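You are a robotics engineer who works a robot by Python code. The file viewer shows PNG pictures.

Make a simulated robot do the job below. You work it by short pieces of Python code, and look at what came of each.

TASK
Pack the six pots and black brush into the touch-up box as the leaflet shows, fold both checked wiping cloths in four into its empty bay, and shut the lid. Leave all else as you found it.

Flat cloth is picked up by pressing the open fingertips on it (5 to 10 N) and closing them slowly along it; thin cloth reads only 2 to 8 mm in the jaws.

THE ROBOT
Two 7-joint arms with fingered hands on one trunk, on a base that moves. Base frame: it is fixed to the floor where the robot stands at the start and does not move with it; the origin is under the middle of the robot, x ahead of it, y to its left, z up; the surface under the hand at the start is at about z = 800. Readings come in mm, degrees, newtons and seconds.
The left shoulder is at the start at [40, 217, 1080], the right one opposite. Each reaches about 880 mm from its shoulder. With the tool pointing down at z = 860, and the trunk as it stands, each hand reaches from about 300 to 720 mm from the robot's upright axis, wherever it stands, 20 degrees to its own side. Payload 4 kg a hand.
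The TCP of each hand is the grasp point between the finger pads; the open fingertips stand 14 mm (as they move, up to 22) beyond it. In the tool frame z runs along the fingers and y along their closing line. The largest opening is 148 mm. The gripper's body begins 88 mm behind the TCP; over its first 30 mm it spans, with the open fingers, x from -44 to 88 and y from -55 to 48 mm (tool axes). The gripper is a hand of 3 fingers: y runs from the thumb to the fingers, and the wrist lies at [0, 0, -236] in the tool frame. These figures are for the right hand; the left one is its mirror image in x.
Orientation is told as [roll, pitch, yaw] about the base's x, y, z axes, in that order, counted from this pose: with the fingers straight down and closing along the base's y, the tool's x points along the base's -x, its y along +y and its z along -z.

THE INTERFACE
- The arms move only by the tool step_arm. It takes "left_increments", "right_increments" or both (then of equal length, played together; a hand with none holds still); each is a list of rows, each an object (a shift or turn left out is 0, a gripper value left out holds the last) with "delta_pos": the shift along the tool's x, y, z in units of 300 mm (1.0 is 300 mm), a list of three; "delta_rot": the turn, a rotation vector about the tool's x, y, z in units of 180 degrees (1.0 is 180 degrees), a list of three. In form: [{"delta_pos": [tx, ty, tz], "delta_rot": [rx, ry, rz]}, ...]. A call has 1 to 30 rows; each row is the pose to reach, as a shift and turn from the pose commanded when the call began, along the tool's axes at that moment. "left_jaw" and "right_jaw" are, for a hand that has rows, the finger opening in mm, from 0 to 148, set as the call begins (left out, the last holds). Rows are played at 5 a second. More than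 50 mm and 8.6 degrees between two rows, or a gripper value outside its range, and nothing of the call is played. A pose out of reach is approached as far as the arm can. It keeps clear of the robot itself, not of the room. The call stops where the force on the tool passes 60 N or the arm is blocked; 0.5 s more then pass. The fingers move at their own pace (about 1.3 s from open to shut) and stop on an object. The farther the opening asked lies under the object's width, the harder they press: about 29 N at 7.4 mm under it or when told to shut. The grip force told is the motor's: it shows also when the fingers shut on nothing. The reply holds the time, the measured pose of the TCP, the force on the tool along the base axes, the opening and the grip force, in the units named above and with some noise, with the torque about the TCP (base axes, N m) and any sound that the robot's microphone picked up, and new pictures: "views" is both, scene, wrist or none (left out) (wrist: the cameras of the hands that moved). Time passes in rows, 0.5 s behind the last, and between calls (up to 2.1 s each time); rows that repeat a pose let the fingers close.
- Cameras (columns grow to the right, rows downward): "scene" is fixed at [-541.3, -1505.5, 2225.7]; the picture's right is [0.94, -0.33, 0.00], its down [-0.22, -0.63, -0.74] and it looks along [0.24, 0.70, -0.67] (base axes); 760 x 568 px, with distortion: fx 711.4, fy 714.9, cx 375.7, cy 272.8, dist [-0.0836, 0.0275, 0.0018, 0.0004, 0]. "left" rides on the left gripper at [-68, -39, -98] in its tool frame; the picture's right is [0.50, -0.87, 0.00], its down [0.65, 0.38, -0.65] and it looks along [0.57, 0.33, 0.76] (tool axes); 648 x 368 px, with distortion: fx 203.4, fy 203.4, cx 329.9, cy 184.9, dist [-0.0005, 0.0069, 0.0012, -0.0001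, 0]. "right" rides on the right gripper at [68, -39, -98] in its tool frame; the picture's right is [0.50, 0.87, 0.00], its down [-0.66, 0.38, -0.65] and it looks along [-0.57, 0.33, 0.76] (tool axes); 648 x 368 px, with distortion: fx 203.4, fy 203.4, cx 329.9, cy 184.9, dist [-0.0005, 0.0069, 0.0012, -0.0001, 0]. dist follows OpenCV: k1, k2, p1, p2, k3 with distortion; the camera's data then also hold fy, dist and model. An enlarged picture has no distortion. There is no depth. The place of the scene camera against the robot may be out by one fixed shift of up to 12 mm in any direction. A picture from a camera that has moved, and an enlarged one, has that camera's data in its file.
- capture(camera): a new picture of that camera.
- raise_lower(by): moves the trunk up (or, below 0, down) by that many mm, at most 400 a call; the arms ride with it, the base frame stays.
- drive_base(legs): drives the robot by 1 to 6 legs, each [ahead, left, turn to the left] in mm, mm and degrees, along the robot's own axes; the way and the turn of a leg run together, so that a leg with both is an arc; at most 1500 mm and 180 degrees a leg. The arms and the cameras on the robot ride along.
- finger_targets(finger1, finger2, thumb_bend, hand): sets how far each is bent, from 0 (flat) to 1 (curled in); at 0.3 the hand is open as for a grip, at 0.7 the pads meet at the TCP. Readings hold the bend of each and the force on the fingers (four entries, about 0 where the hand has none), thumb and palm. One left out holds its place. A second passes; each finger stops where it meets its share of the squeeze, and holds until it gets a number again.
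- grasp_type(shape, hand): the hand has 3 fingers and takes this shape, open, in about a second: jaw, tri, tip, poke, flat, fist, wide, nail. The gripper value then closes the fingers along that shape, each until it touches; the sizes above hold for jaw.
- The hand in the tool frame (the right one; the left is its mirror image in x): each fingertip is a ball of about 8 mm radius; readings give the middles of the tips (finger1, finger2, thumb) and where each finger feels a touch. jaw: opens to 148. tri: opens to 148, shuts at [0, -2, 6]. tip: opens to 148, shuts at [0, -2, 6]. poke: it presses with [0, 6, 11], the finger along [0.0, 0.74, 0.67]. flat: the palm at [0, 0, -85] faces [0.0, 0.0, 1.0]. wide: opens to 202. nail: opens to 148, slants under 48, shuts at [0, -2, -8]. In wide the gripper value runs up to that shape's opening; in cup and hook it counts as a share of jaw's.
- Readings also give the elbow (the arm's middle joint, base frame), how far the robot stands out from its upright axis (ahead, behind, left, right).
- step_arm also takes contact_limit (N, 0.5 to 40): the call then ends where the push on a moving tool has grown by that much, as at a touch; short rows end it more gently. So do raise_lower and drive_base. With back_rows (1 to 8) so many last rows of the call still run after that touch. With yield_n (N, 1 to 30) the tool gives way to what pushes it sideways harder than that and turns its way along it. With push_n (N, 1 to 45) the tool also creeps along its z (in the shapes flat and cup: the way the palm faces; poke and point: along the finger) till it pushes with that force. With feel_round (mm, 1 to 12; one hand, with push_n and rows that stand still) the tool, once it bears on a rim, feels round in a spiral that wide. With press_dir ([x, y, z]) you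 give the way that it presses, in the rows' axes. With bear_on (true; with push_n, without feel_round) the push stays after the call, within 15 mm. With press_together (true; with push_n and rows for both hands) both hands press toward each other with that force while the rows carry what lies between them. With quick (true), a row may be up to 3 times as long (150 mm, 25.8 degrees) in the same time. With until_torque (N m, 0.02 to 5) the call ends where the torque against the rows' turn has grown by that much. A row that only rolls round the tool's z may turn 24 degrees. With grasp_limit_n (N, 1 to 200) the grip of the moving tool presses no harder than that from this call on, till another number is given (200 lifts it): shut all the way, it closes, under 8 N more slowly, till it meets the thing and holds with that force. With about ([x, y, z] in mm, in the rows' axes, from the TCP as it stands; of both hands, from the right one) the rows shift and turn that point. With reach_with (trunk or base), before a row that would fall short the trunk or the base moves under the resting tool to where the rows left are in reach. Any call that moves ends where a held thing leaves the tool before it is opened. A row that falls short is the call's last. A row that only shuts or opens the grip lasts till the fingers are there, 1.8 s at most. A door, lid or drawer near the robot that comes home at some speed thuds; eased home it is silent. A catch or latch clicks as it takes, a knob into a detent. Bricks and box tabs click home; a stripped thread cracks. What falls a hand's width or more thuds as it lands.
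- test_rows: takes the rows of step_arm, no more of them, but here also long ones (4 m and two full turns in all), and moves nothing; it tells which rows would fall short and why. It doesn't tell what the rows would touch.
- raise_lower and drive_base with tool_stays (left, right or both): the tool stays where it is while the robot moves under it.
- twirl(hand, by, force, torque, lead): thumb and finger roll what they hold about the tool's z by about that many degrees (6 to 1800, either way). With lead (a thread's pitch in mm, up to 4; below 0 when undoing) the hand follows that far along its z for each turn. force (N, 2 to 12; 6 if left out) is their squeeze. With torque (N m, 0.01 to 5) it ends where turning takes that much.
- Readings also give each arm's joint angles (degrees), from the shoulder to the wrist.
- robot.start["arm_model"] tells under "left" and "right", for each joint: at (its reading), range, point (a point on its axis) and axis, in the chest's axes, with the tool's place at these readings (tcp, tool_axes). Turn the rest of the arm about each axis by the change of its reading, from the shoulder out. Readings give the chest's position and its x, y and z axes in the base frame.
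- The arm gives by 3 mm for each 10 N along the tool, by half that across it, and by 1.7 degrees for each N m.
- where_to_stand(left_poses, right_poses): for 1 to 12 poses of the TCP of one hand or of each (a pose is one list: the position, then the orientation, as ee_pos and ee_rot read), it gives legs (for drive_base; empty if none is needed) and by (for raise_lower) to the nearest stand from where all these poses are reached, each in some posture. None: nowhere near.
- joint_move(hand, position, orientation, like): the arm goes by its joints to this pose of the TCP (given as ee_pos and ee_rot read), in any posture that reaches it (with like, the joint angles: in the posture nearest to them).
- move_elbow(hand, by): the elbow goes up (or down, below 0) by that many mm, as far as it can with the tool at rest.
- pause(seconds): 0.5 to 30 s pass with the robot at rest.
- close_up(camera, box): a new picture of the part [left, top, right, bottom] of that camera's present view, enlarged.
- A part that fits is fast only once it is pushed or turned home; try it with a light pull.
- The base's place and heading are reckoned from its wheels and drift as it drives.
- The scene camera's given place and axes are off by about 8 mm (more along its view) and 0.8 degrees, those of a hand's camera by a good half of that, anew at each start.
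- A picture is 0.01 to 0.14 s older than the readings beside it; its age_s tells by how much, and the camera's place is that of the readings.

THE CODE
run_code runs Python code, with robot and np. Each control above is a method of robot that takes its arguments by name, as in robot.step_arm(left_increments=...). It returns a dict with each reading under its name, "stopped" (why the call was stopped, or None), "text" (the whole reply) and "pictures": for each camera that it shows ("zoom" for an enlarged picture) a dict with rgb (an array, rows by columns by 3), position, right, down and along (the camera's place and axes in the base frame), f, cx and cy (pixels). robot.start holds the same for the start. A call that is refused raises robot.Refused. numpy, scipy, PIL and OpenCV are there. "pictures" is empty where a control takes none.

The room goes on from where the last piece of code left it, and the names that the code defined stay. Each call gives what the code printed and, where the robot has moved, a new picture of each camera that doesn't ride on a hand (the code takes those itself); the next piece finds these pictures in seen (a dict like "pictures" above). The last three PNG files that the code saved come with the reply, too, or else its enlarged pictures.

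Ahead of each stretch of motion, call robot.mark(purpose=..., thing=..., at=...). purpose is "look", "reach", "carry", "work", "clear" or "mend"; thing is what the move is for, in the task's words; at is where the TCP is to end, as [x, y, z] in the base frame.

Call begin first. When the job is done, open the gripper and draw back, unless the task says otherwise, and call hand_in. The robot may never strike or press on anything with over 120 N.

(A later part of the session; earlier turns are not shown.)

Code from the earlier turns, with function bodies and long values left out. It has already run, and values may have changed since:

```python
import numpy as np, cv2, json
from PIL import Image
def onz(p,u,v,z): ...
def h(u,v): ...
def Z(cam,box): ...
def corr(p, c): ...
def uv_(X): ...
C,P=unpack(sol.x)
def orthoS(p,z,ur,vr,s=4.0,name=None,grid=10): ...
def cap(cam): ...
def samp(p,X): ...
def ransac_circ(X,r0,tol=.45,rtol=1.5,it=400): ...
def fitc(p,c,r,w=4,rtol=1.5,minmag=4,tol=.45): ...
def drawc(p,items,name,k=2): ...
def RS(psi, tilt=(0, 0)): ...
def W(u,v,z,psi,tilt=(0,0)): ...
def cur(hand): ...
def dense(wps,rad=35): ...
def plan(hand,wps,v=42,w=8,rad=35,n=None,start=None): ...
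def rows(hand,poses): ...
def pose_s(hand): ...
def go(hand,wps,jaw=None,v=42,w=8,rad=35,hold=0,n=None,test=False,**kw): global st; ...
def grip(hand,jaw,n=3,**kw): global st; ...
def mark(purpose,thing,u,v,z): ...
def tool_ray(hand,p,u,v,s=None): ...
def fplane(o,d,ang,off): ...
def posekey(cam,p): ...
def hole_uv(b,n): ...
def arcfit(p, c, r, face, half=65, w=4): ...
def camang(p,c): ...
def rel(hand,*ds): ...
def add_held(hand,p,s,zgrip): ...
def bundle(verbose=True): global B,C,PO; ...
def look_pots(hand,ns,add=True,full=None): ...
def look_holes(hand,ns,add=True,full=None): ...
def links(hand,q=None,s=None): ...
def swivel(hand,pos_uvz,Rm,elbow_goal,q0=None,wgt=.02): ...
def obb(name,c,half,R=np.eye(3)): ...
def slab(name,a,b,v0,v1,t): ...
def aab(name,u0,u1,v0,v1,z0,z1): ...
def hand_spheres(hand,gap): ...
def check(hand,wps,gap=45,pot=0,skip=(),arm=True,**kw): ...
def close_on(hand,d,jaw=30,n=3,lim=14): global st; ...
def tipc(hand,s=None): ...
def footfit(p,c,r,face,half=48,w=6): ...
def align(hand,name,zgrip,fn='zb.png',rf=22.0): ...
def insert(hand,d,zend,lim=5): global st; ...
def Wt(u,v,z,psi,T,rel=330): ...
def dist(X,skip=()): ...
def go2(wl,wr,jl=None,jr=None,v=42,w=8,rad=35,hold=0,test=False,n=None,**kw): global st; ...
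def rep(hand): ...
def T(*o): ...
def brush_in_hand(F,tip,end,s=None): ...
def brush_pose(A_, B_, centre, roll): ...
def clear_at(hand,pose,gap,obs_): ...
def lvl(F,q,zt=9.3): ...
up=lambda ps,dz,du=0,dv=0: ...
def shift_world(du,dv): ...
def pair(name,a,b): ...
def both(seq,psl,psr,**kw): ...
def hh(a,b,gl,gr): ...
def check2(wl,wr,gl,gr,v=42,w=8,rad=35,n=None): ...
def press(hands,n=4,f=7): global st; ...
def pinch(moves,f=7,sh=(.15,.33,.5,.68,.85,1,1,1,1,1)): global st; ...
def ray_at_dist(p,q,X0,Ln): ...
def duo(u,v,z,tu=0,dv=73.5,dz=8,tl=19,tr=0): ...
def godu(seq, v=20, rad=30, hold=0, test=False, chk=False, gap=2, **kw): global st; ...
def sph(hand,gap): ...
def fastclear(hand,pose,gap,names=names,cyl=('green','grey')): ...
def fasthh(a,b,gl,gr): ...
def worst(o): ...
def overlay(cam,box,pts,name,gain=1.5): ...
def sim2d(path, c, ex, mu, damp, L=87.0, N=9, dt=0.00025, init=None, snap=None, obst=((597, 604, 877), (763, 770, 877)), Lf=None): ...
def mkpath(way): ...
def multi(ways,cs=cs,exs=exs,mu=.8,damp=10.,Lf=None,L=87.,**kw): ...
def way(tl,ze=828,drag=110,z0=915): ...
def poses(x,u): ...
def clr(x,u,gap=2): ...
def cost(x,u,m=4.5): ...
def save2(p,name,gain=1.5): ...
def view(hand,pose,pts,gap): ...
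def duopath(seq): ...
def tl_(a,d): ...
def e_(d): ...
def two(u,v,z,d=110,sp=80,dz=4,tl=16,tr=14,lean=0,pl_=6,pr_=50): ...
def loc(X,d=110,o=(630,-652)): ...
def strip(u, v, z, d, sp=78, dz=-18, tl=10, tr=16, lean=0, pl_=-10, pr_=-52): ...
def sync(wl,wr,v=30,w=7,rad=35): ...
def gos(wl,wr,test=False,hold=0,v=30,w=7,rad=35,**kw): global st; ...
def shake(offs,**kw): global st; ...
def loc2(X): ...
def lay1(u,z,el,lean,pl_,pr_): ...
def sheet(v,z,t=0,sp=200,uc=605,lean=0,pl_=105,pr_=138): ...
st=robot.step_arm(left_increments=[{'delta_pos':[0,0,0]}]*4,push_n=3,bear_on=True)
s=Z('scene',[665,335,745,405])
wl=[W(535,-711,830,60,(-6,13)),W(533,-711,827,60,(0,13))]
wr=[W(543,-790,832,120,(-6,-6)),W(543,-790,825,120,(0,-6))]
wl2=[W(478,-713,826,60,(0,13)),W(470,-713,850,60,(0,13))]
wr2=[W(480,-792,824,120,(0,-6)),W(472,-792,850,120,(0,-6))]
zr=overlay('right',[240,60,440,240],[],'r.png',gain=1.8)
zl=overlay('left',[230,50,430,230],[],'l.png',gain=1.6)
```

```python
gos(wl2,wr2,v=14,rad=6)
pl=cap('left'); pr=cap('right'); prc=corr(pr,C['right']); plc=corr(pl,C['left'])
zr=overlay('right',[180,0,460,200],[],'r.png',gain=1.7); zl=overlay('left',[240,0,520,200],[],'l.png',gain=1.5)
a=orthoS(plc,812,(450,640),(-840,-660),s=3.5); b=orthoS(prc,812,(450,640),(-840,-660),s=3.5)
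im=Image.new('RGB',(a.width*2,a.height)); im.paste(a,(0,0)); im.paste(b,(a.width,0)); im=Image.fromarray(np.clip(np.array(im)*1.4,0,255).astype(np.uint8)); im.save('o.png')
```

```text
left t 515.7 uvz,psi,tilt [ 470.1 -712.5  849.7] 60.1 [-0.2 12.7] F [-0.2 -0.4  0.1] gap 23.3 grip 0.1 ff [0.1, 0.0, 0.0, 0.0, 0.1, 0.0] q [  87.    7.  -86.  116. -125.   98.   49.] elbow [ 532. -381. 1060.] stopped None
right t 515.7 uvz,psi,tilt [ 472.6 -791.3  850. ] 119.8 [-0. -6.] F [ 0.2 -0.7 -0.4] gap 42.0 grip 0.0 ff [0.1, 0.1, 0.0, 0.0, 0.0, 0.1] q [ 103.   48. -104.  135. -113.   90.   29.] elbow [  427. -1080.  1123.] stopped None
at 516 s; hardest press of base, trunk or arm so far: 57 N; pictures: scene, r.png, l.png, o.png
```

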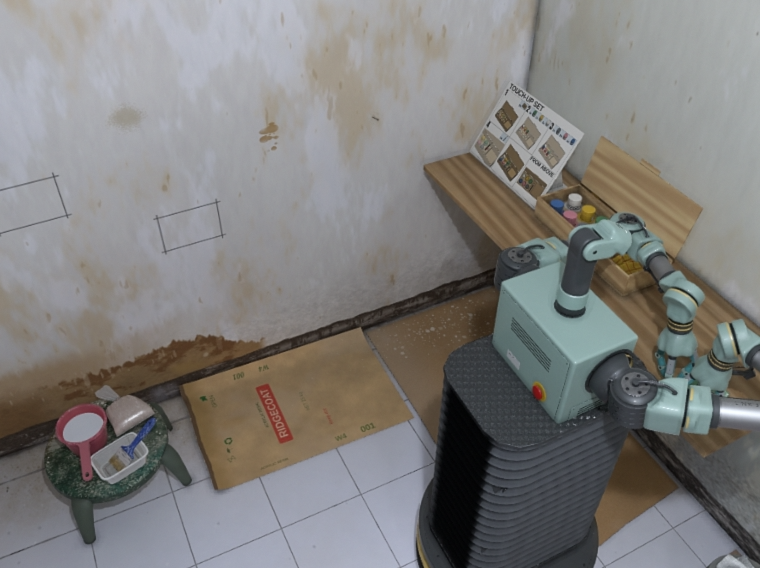

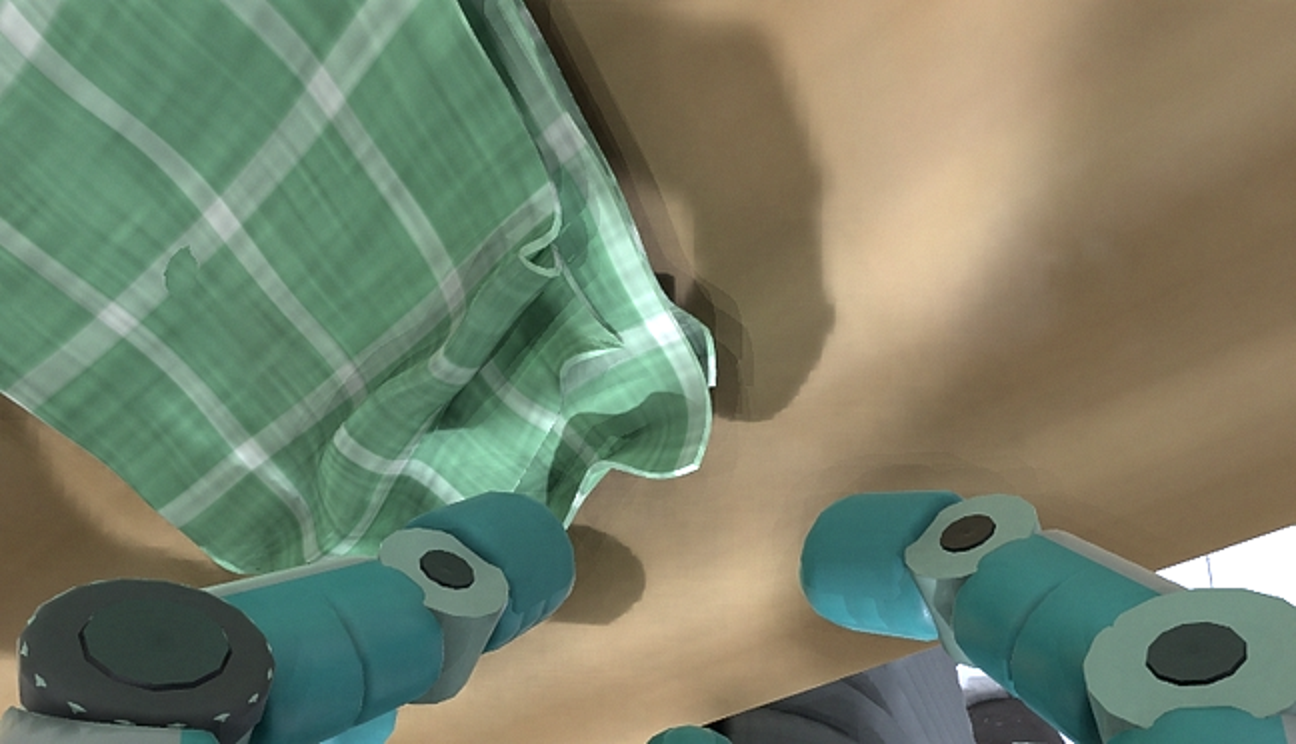

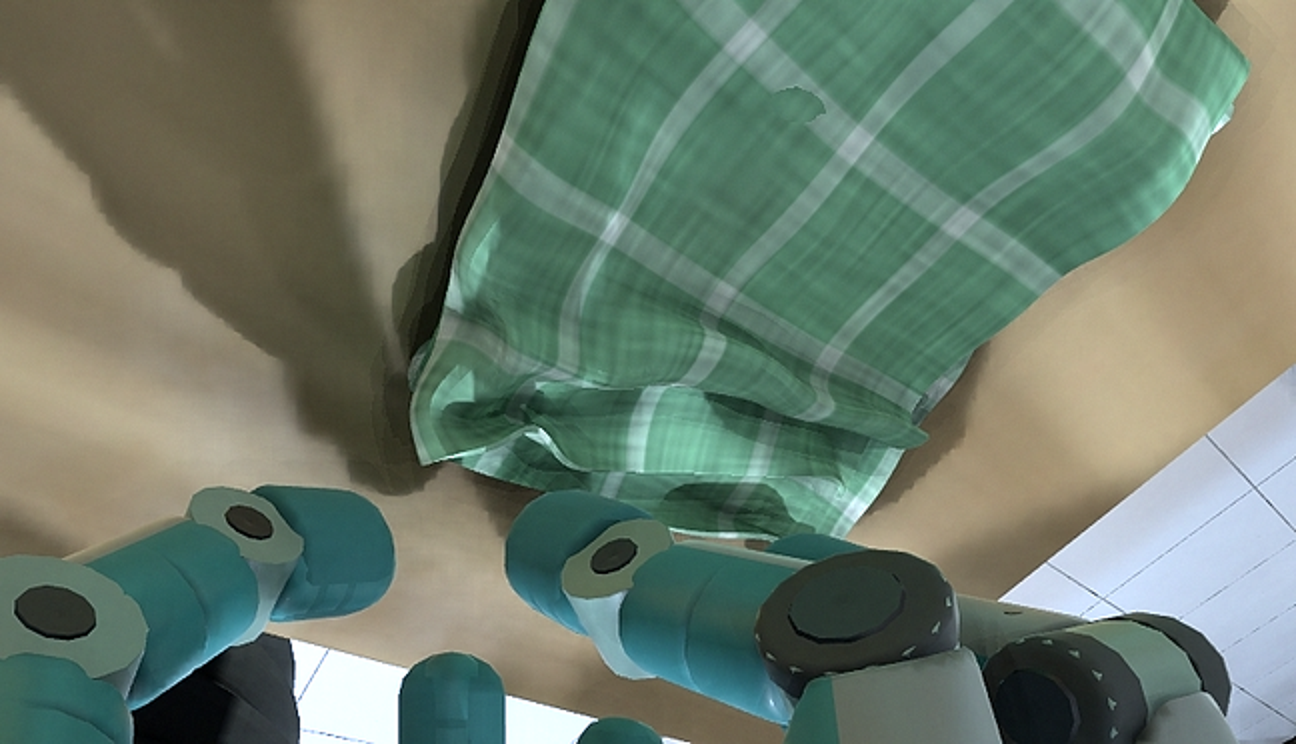

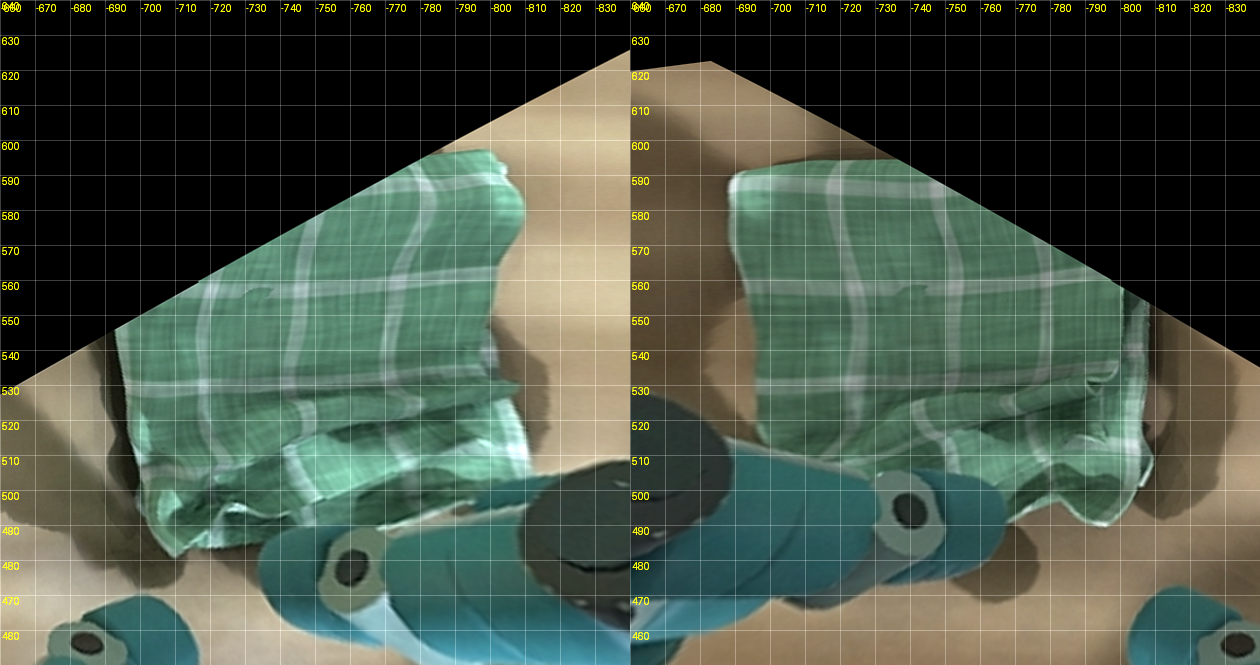

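```python
print('ridge',T((zl,(820,410)),(zr,(447,366))),T((zl,(708,345)),(zr,(342,440))),'flap',T((zl,(762,465)),(zr,(550,418))),'flat',T((zl,(828,358)),(zr,(455,297))),T((zl,(960,220)),(zr,(323,90))))
print('outer corner',[uv_(onz(zr,*h(622,345),z)).round() for z in (808,814)],'inner',[uv_(onz(zr,*h(698,470),z)).round() for z in (808,816)],'low',[uv_(onz(zr,*h(715,386),z)).round() for z in (803,810)])
Lp=W(579,-746,818,90)
for psr in (90,105,120,135,150):
    print(psr,[round(fasthh(Lp,W(u,v,820,psr,t),32,2)) for u,v in ((520,-786),) for t in ((-10,-18),(-14,-18),(-14,-24),(-8,-26))])
```

```text
ridge (array([ 525.2, -772.2,  818.5]), [0.3, 0.3]) (array([ 524. , -744.4,  815. ]), [0.5, 0.5]) flap (array([ 509.2, -778. ,  810.6]), [0.2, 0.2]) flat (array([ 531.9, -775.1,  807.6]), [0.0, 0.0]) (array([ 560.7, -777.2,  808.1]), [0.4, 0.4])
outer corner [array([ 513., -795.,  808.]), array([ 514., -797.,  814.])] inner [array([ 488., -795.,  808.]), array([ 491., -798.,  816.])] low [array([ 498., -804.,  803.]), array([ 500., -806.,  810.])]
90 [-15, -15, -12, -11]
105 [-16, -17, -15, -17]
120 [-11, -9, -12, -16]
135 [0, 3, -1, -6]
150 [4, 5, 10, 5]
at 516 s; hardest press of base, trunk or arm so far: 57 N; pictures: none, as the robot has not moved
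```

```python
Lc=W(572,-746,818,90)
for psr in (135,150,165,180):
    print(psr,[round(fasthh(Lc,W(516,-786,820,psr,t),6,2)) for t in ((-10,-18),(-14,-18),(-14,-24),(-8,-26),(-10,-30))])
for psr in (150,165):
  for t in ((-14,-24),(-10,-28),(-12,-20)):
    print(psr,t,robot.test_rows(right_increments=rows('right',[W(490,-800,850,psr-15,(-6,-15)),W(516,-786,820,psr,t),W(492,-790,820,psr,t)]))['text'].split('\n')[0])
path=[W(520,-730,858,75,(0,6)),W(579,-746,845,90),W(579,-746,818,90),W(575,-746,860,90),W(585,-730,950,95),W(640,-590,965,135),W(676,-455,965,172),W(679,-385,951,180,(0,5)),W(679,-338,905,180,(0,5)),W(679,-312,877,180,(0,-1)),W(680,-288,857,180,(0,-9)),W(680,-264,849,180,(0,-16))]
print(robot.test_rows(left_increments=rows('left',path))['text'])
```

```text
135 [-3, -1, -4, -9, -9]
150 [4, 5, 8, 2, 2]
165 [-16, -15, -4, -1, 6]
180 [-34, -30, -19, -19, -10]
150 (-14, -24) every row is in reach
150 (-10, -28) every row is in reach
150 (-12, -20) every row is in reach
165 (-14, -24) every row is in reach
165 (-10, -28) every row is in reach
165 (-12, -20) every row is in reach
every row is in reach
left fingertips at the last pose, as now bent (base frame): [[692.0, -185.0, 839.0], [726.0, -180.0, 839.0], [705.0, -154.0, 848.0]]
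at 516 s; hardest press of base, trunk or arm so far: 57 N; pictures: scene
```

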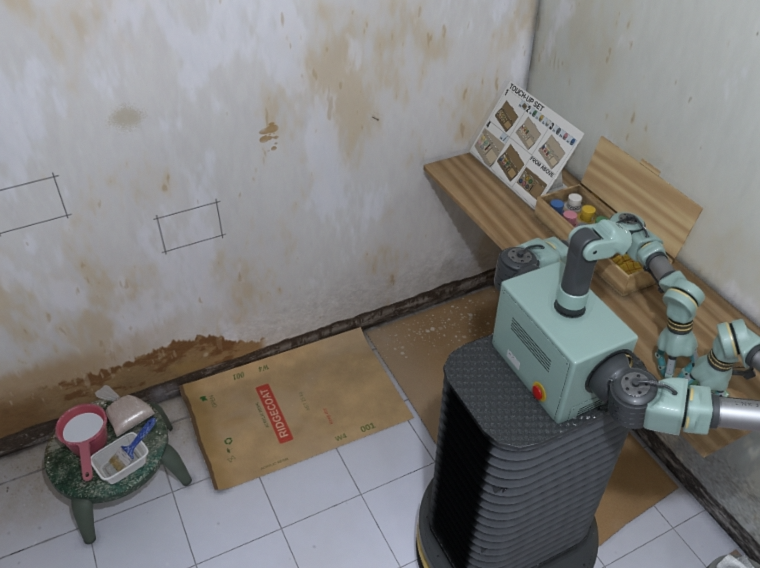

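```python
wl=[W(520,-725,862,75,(0,7)),W(579,-746,848,90)]; wr=[W(480,-835,880,105,(0,-6)),W(510,-880,905,85,(0,-4))]
a,b=gos(wl,wr,test=True,v=30,rad=25); print([round(fasthh(x,y,32,42)) for x,y in zip(a,b)])
mark('reach','green checked wiping cloth',579,-746,818)
gos(wl,wr,v=30,rad=25,left_jaw=32.)
pl=cap('left'); pr=cap('right'); prc=corr(pr,C['right']); plc=corr(pl,C['left'])
zl=overlay('left',[220,60,460,260],[],'l.png',gain=1.5); save2(pr,'r.png')
a=orthoS(plc,811,(460,640),(-840,-660),s=3.5); b=orthoS(prc,811,(460,640),(-840,-660),s=3.5)
im=Image.new('RGB',(a.width*2,a.height)); im.paste(a,(0,0)); im.paste(b,(a.width,0)); im=Image.fromarray(np.clip(np.array(im)*1.4,0,255).astype(np.uint8)); im.save('o.png')
```

```text
7 hh [21, 30, 42, 49, 51, 53, 55] sp [84, 98, 115, 131, 146, 156, 161]
every row is in reach
[17, 23, 33, 40, 49, 53, 55]
left t 517.6 uvz,psi,tilt [ 578.9 -744.9  850.5] 89.9 [0. 0.] F [ 0.3 -0.1 -1. ] gap 32.0 grip 0.1 ff [0.0, 0.0, 0.1, 0.1, 0.0, 0.0] q [  93.   -6.  -92.   79. -120.  107.   50.] elbow [ 525. -461. 1090.] stopped None
right t 517.6 uvz,psi,tilt [ 510.3 -880.5  903.9] 85.1 [ 0.1 -4.1] F [-0.   0.6 -0.3] gap 42.1 grip 0.1 ff [0.1, 0.1, 0.0, 0.0, 0.0, 0.1] q [ 113.   58. -105.  124. -107.  102.   37.] elbow [  367. -1121.  1147.] stopped None
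at 518 s; hardest press of base, trunk or arm so far: 57 N; pictures: scene, l.png, r.png, o.png
```

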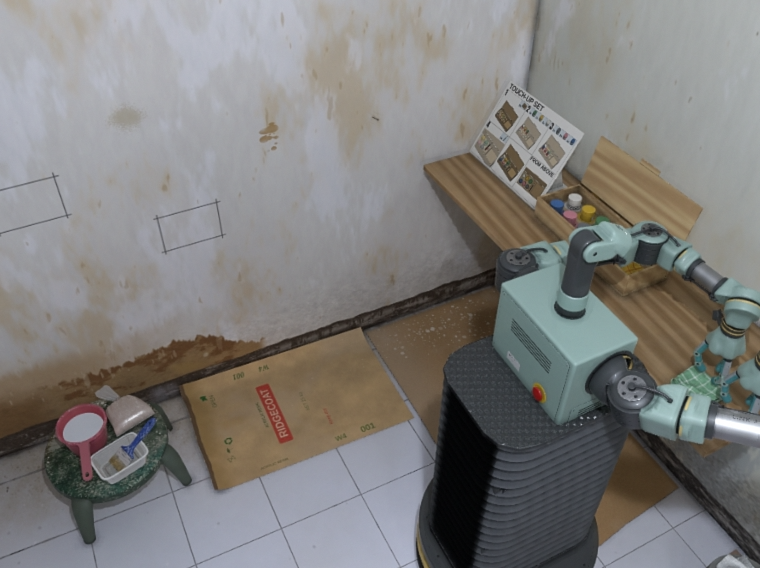

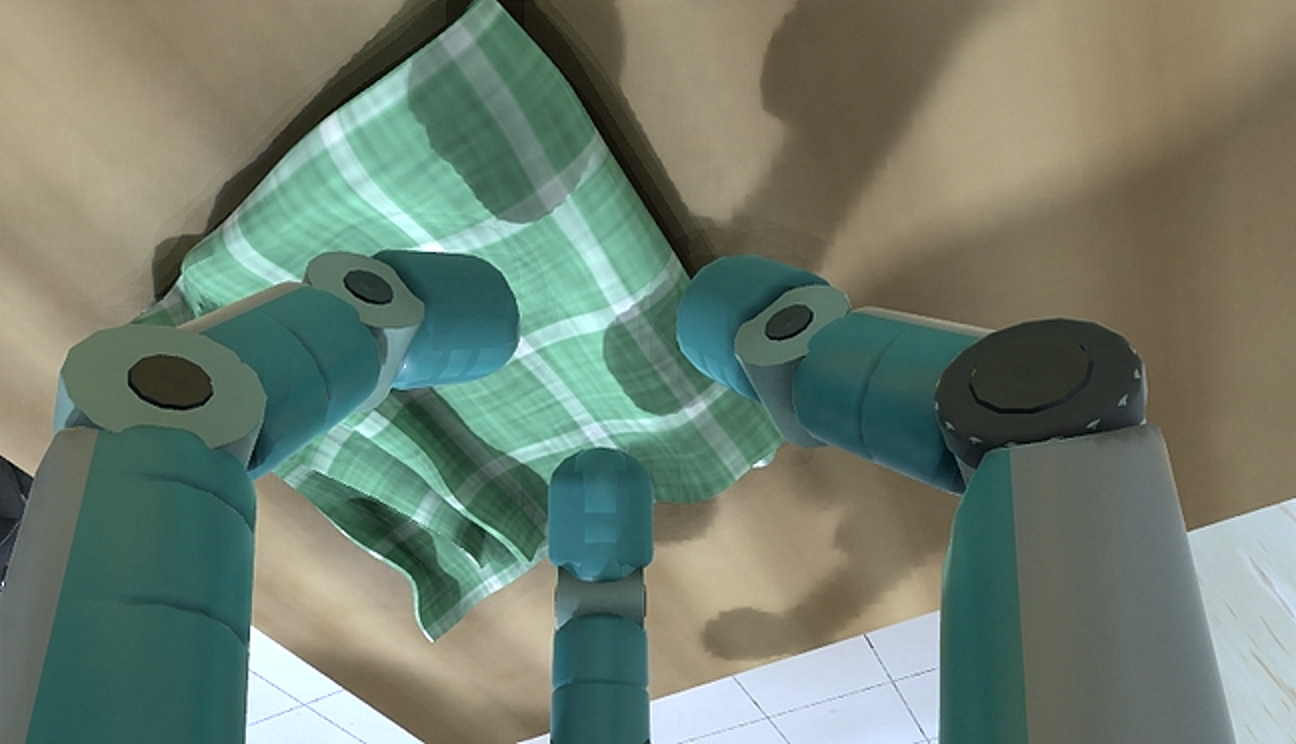

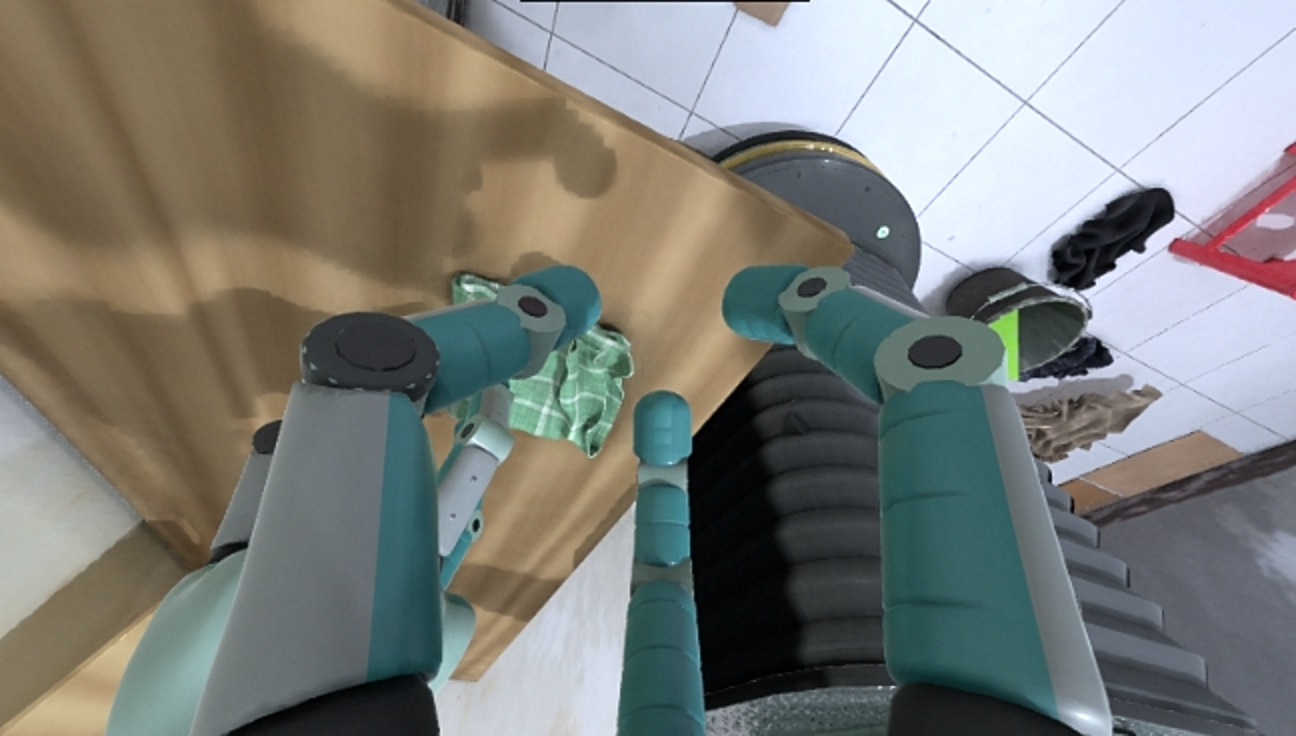

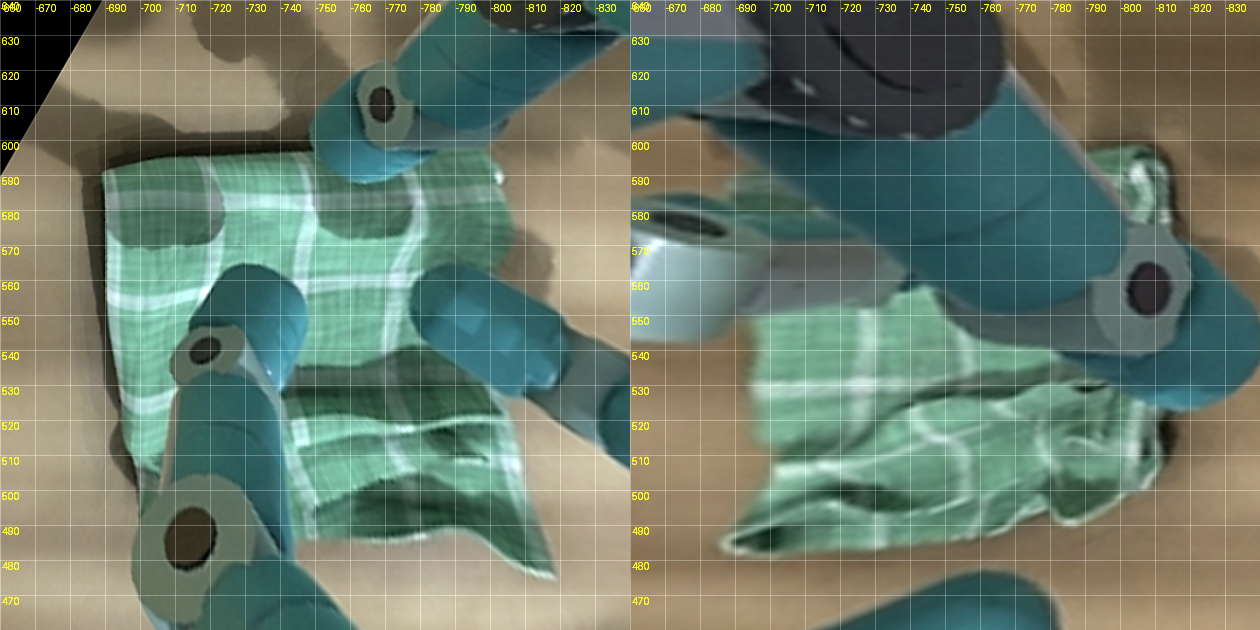

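```python
go('left',[W(581,-748,834,90),W(581,-748,820,90)],jaw=35,v=14,rad=6)
press(['left'],n=4,f=7)
zl=overlay('left',[250,90,410,200],[],'b.png')
pinch({'left':(-8,0,0)},f=7)
zl=overlay('left',[220,60,460,260],[],'l.png')
```

```text
left t 518.9 uvz,psi,tilt [ 581.6 -749.3  818.6] 90.2 [0.1 0. ] F [ 0.6 -0.2  0.8] gap 34.5 grip 0.1 ff [0.1, 0.0, 0.1, 0.0, 0.0, 0.0] q [  90.   -6.  -93.   77. -122.  104.   51.] elbow [ 527. -467. 1070.] stopped None
left t 519.9 uvz,psi,tilt [ 580.5 -749.4  817.7] 90.2 [0.1 0. ] F [-0.2  0.2  6.8] gap 34.7 grip 0.1 ff [0.0, 0.0, 0.0, 0.1, 0.0, 0.0] q [  90.   -7.  -93.   77. -122.  104.   51.] elbow [ 526. -468. 1068.] stopped None
left t 522.1 uvz,psi,tilt [ 573.7 -748.4  817.2] 90.2 [-0.   0.1] F [0.3 0.1 7.1] gap 0.1 grip 7.6 ff [0.0, 0.0, 0.1, 0.0, 0.1, 0.1] q [  90.   -6.  -93.   79. -122.  104.   53.] elbow [ 528. -466. 1068.] stopped None
   tips [[-9.7, 5.7, 6.3], [9.8, 5.0, 6.0], [0.4, -6.1, 6.7]]
at 522 s; hardest press of base, trunk or arm so far: 57 N; pictures: scene, b.png, l.png
```

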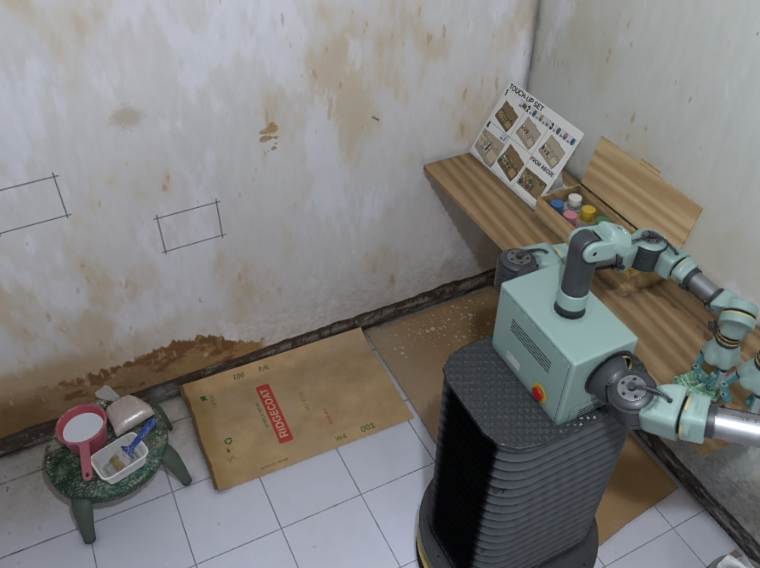

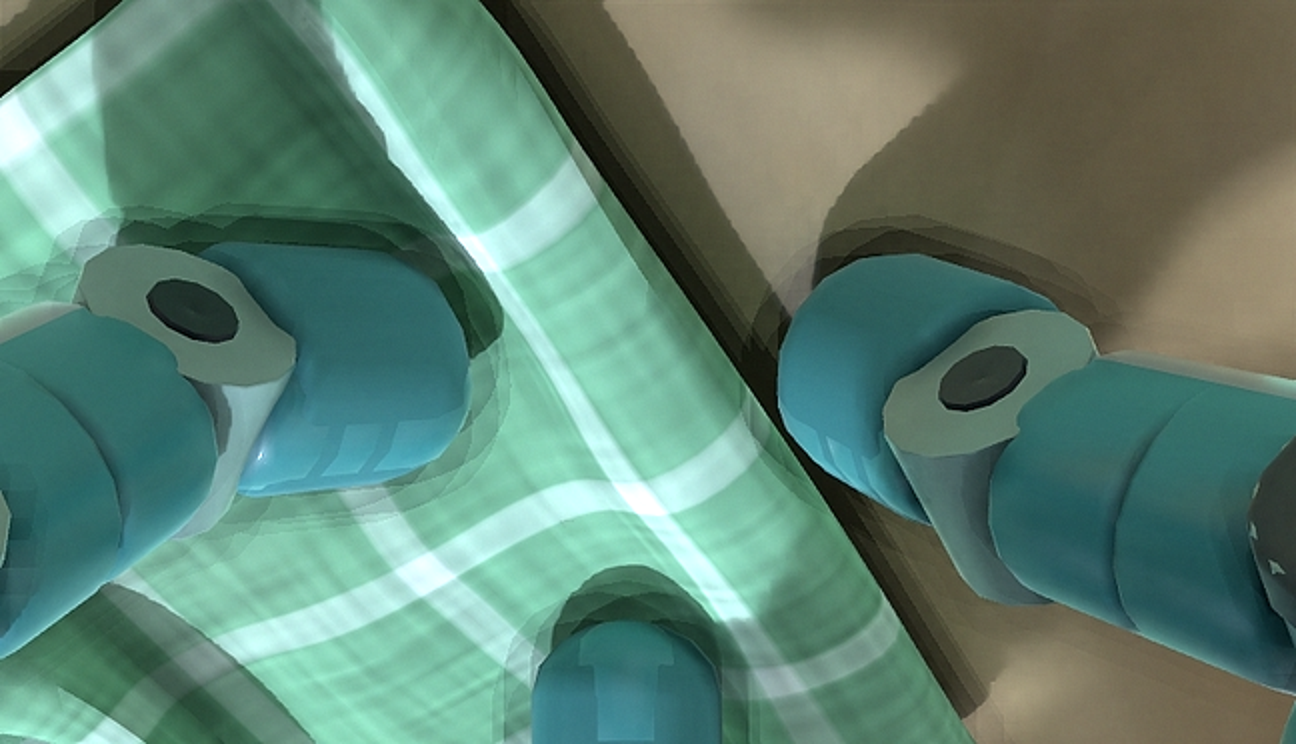

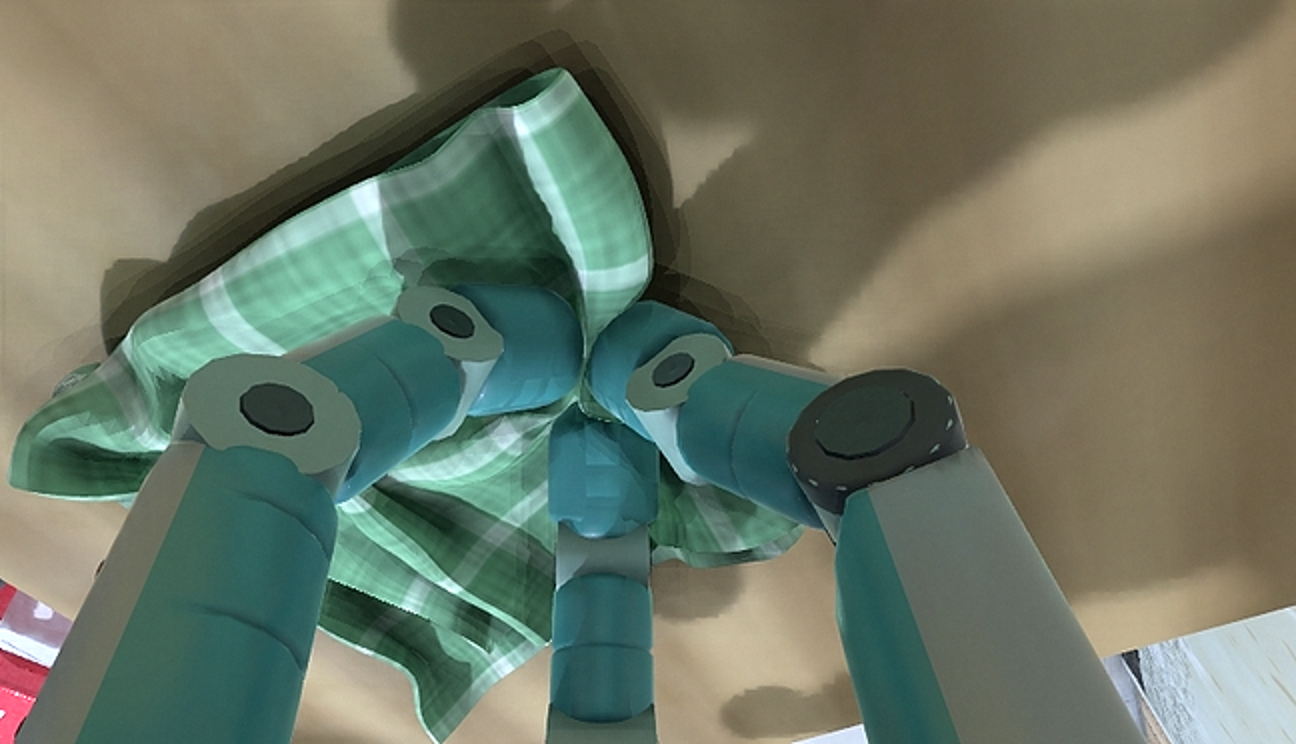

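```python
mark('carry','green checked wiping cloth',680,-264,850)
go('left',[W(570,-747,850,90),W(556,-742,895,90)],v=14,rad=20)
pl=cap('left'); pr=cap('right')
zl=overlay('left',[220,90,440,270],[],'l.png'); zr=overlay('right',[170,120,370,260],[],'r.png')
s=Z('scene',[660,330,750,410]); save2(s,'s.png',gain=1.4)
```

```text
left t 524.2 uvz,psi,tilt [ 555.7 -743.8  893.4] 90.2 [0.1 0. ] F [ 0.2 -0.   0.3] gap 0.1 grip 7.7 ff [0.1, 0.1, 0.0, 0.0, 0.0, 0.1] q [  98.   -5.  -89.   84. -118.  110.   54.] elbow [ 525. -454. 1119.] stopped None
at 525 s; hardest press of base, trunk or arm so far: 57 N; pictures: scene, l.png, r.png, s.png
```

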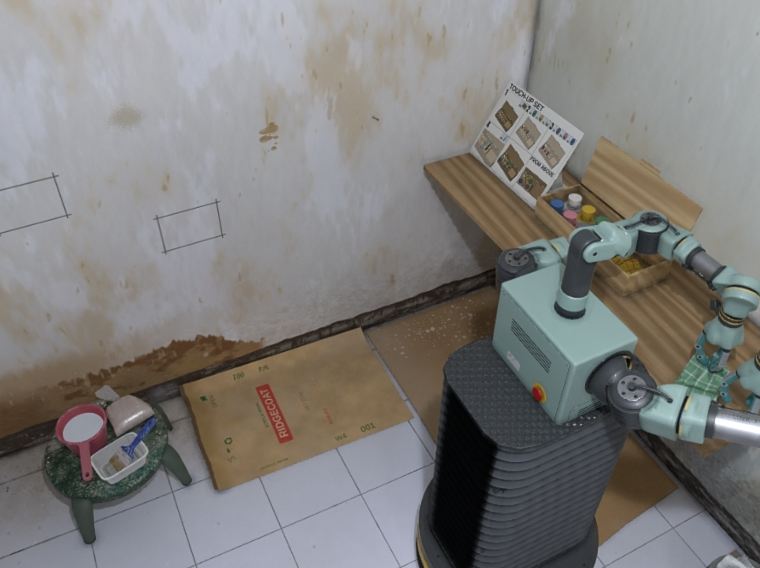

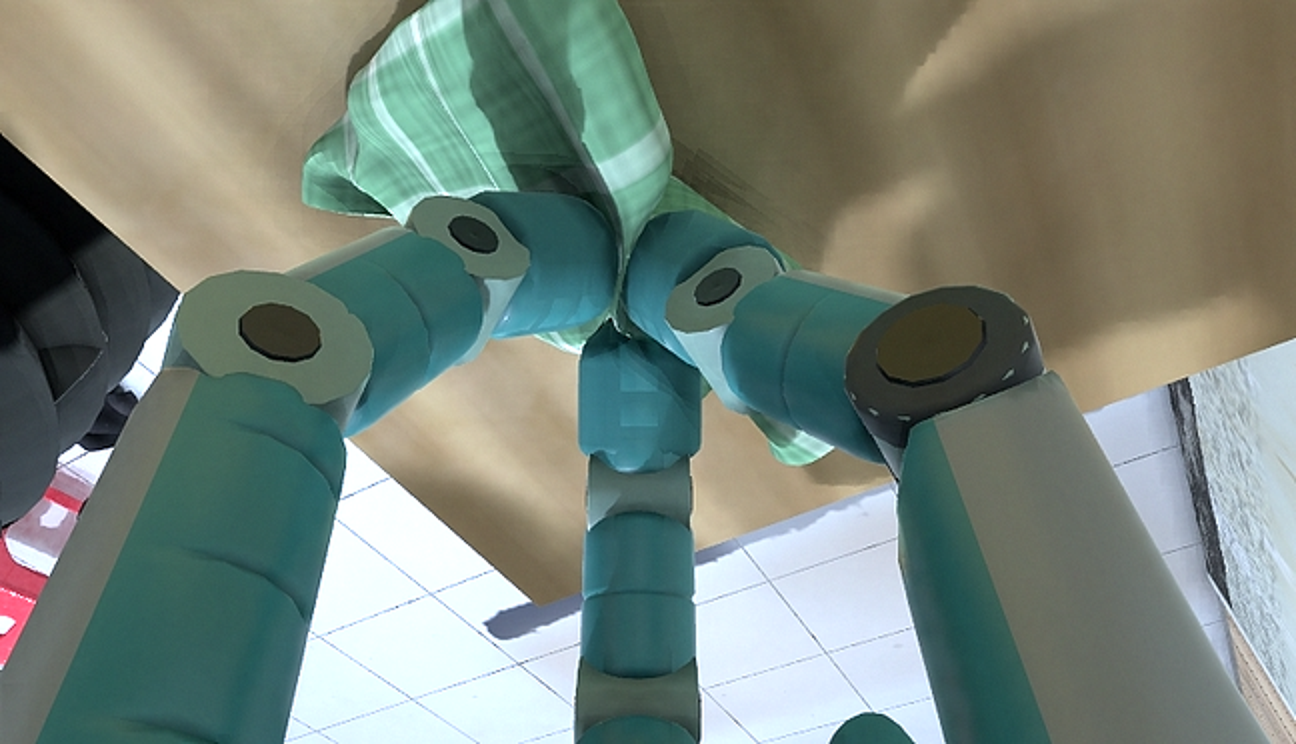

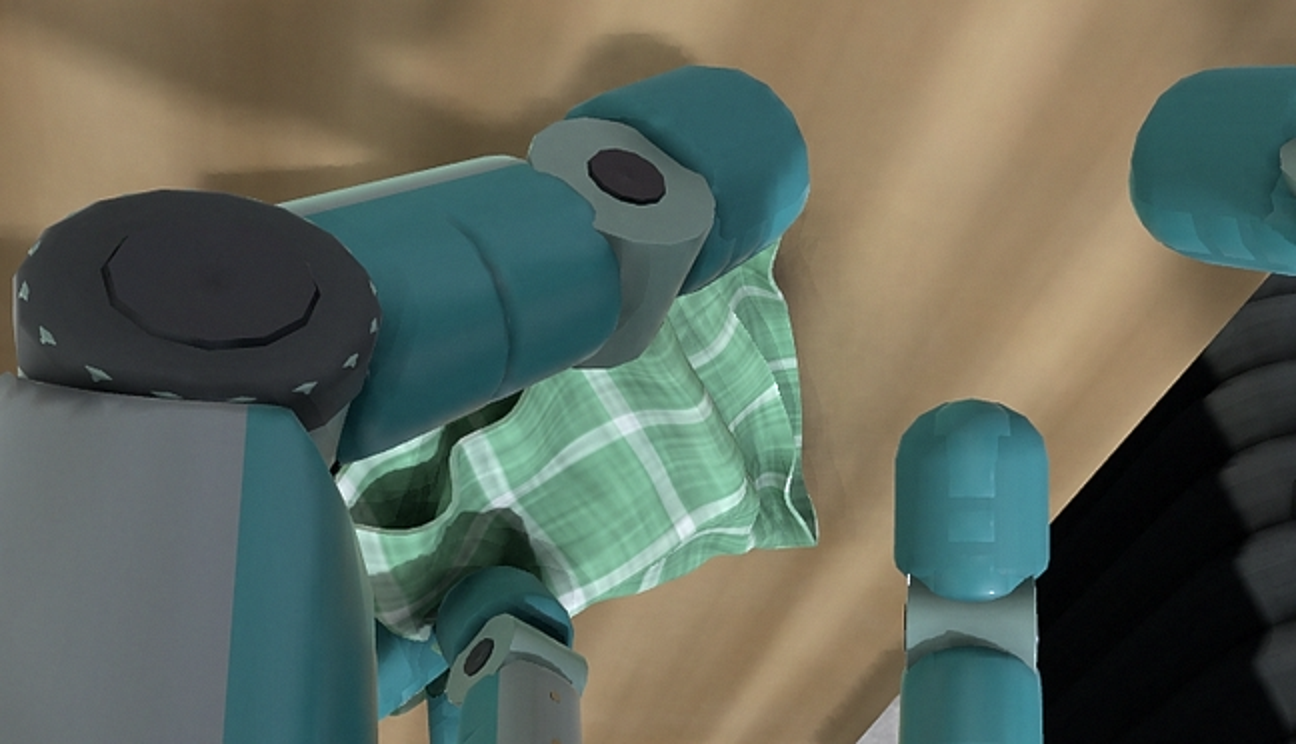

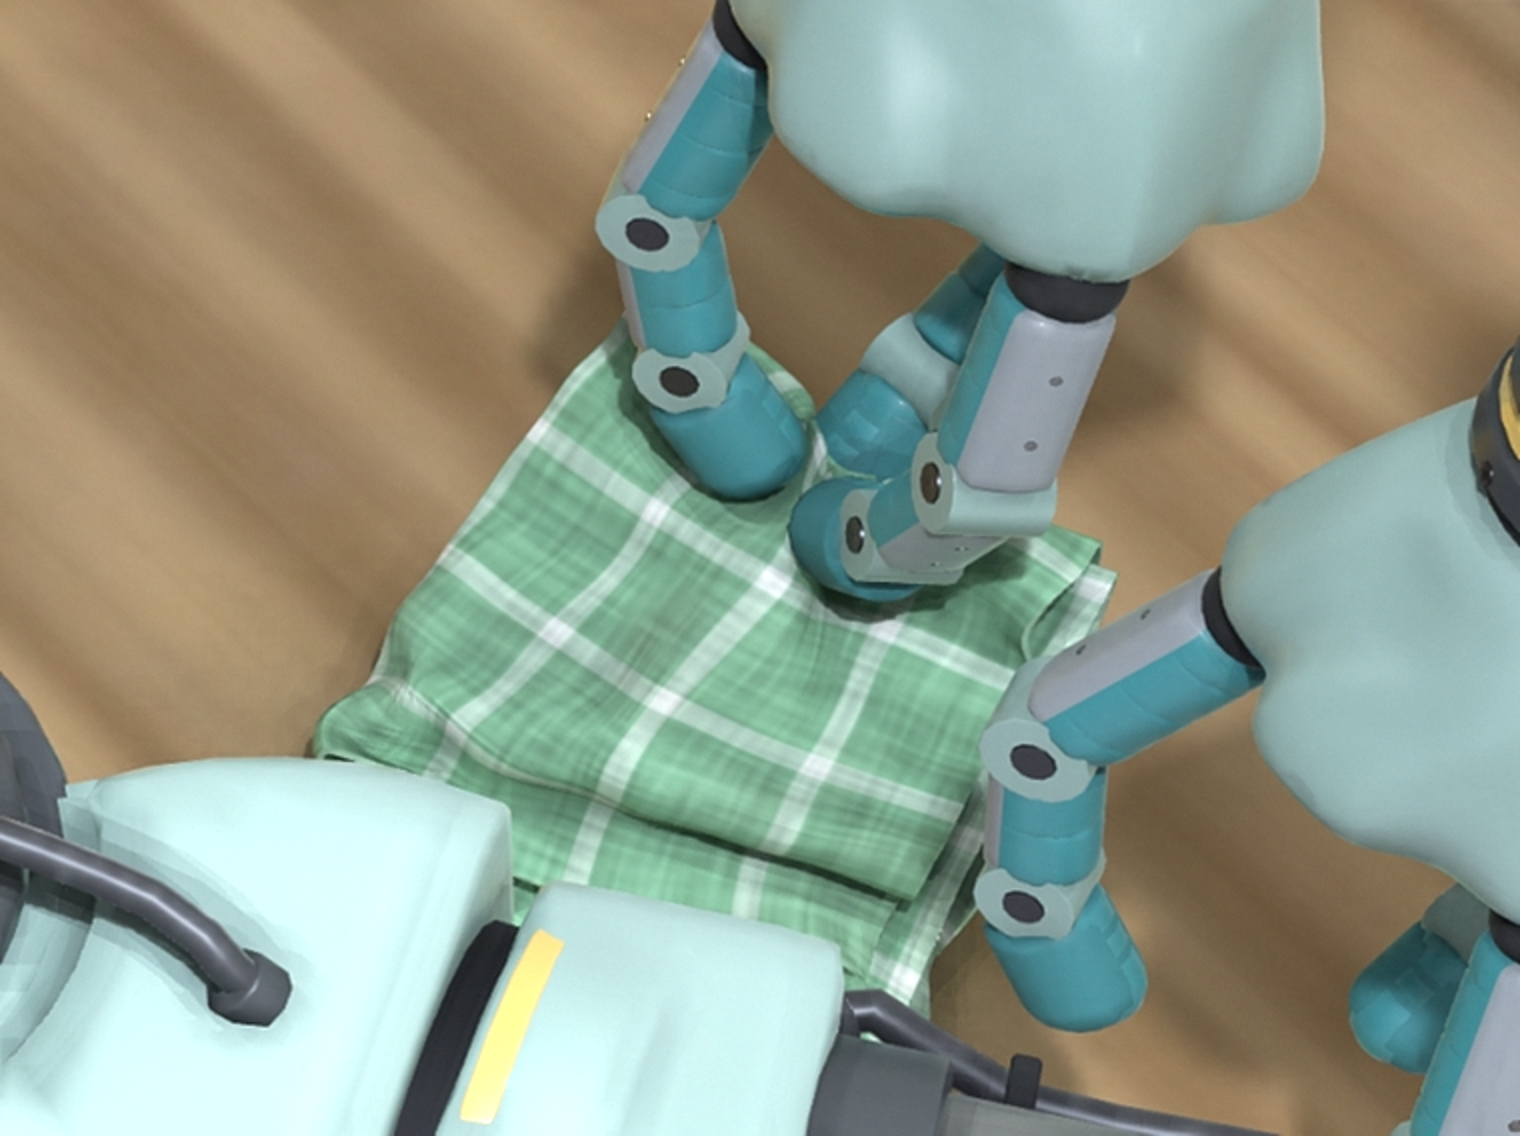

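```python
go('left',[W(556,-735,945,92),W(590,-665,968,112)],v=22,rad=35)
pl=cap('left'); pr=cap('right')
zl=overlay('left',[200,40,460,270],[],'l.png'); save2(pr,'r.png')
s=Z('scene',[660,285,750,385]); save2(s,'s.png',gain=1.4)
```

```text
left t 526.8 uvz,psi,tilt [ 590.2 -664.3  968.3] 111.8 [-0.1 -0.1] F [ 0.9 -0.5 -0.5] gap 0.1 grip 7.8 ff [0.0, 0.1, 0.0, 0.0, 0.0, 0.0] q [ 105.    6.  -87.   85. -115.  117.   63.] elbow [ 522. -387. 1167.] stopped None
at 528 s; hardest press of base, trunk or arm so far: 57 N; pictures: scene, l.png, r.png, s.png
```

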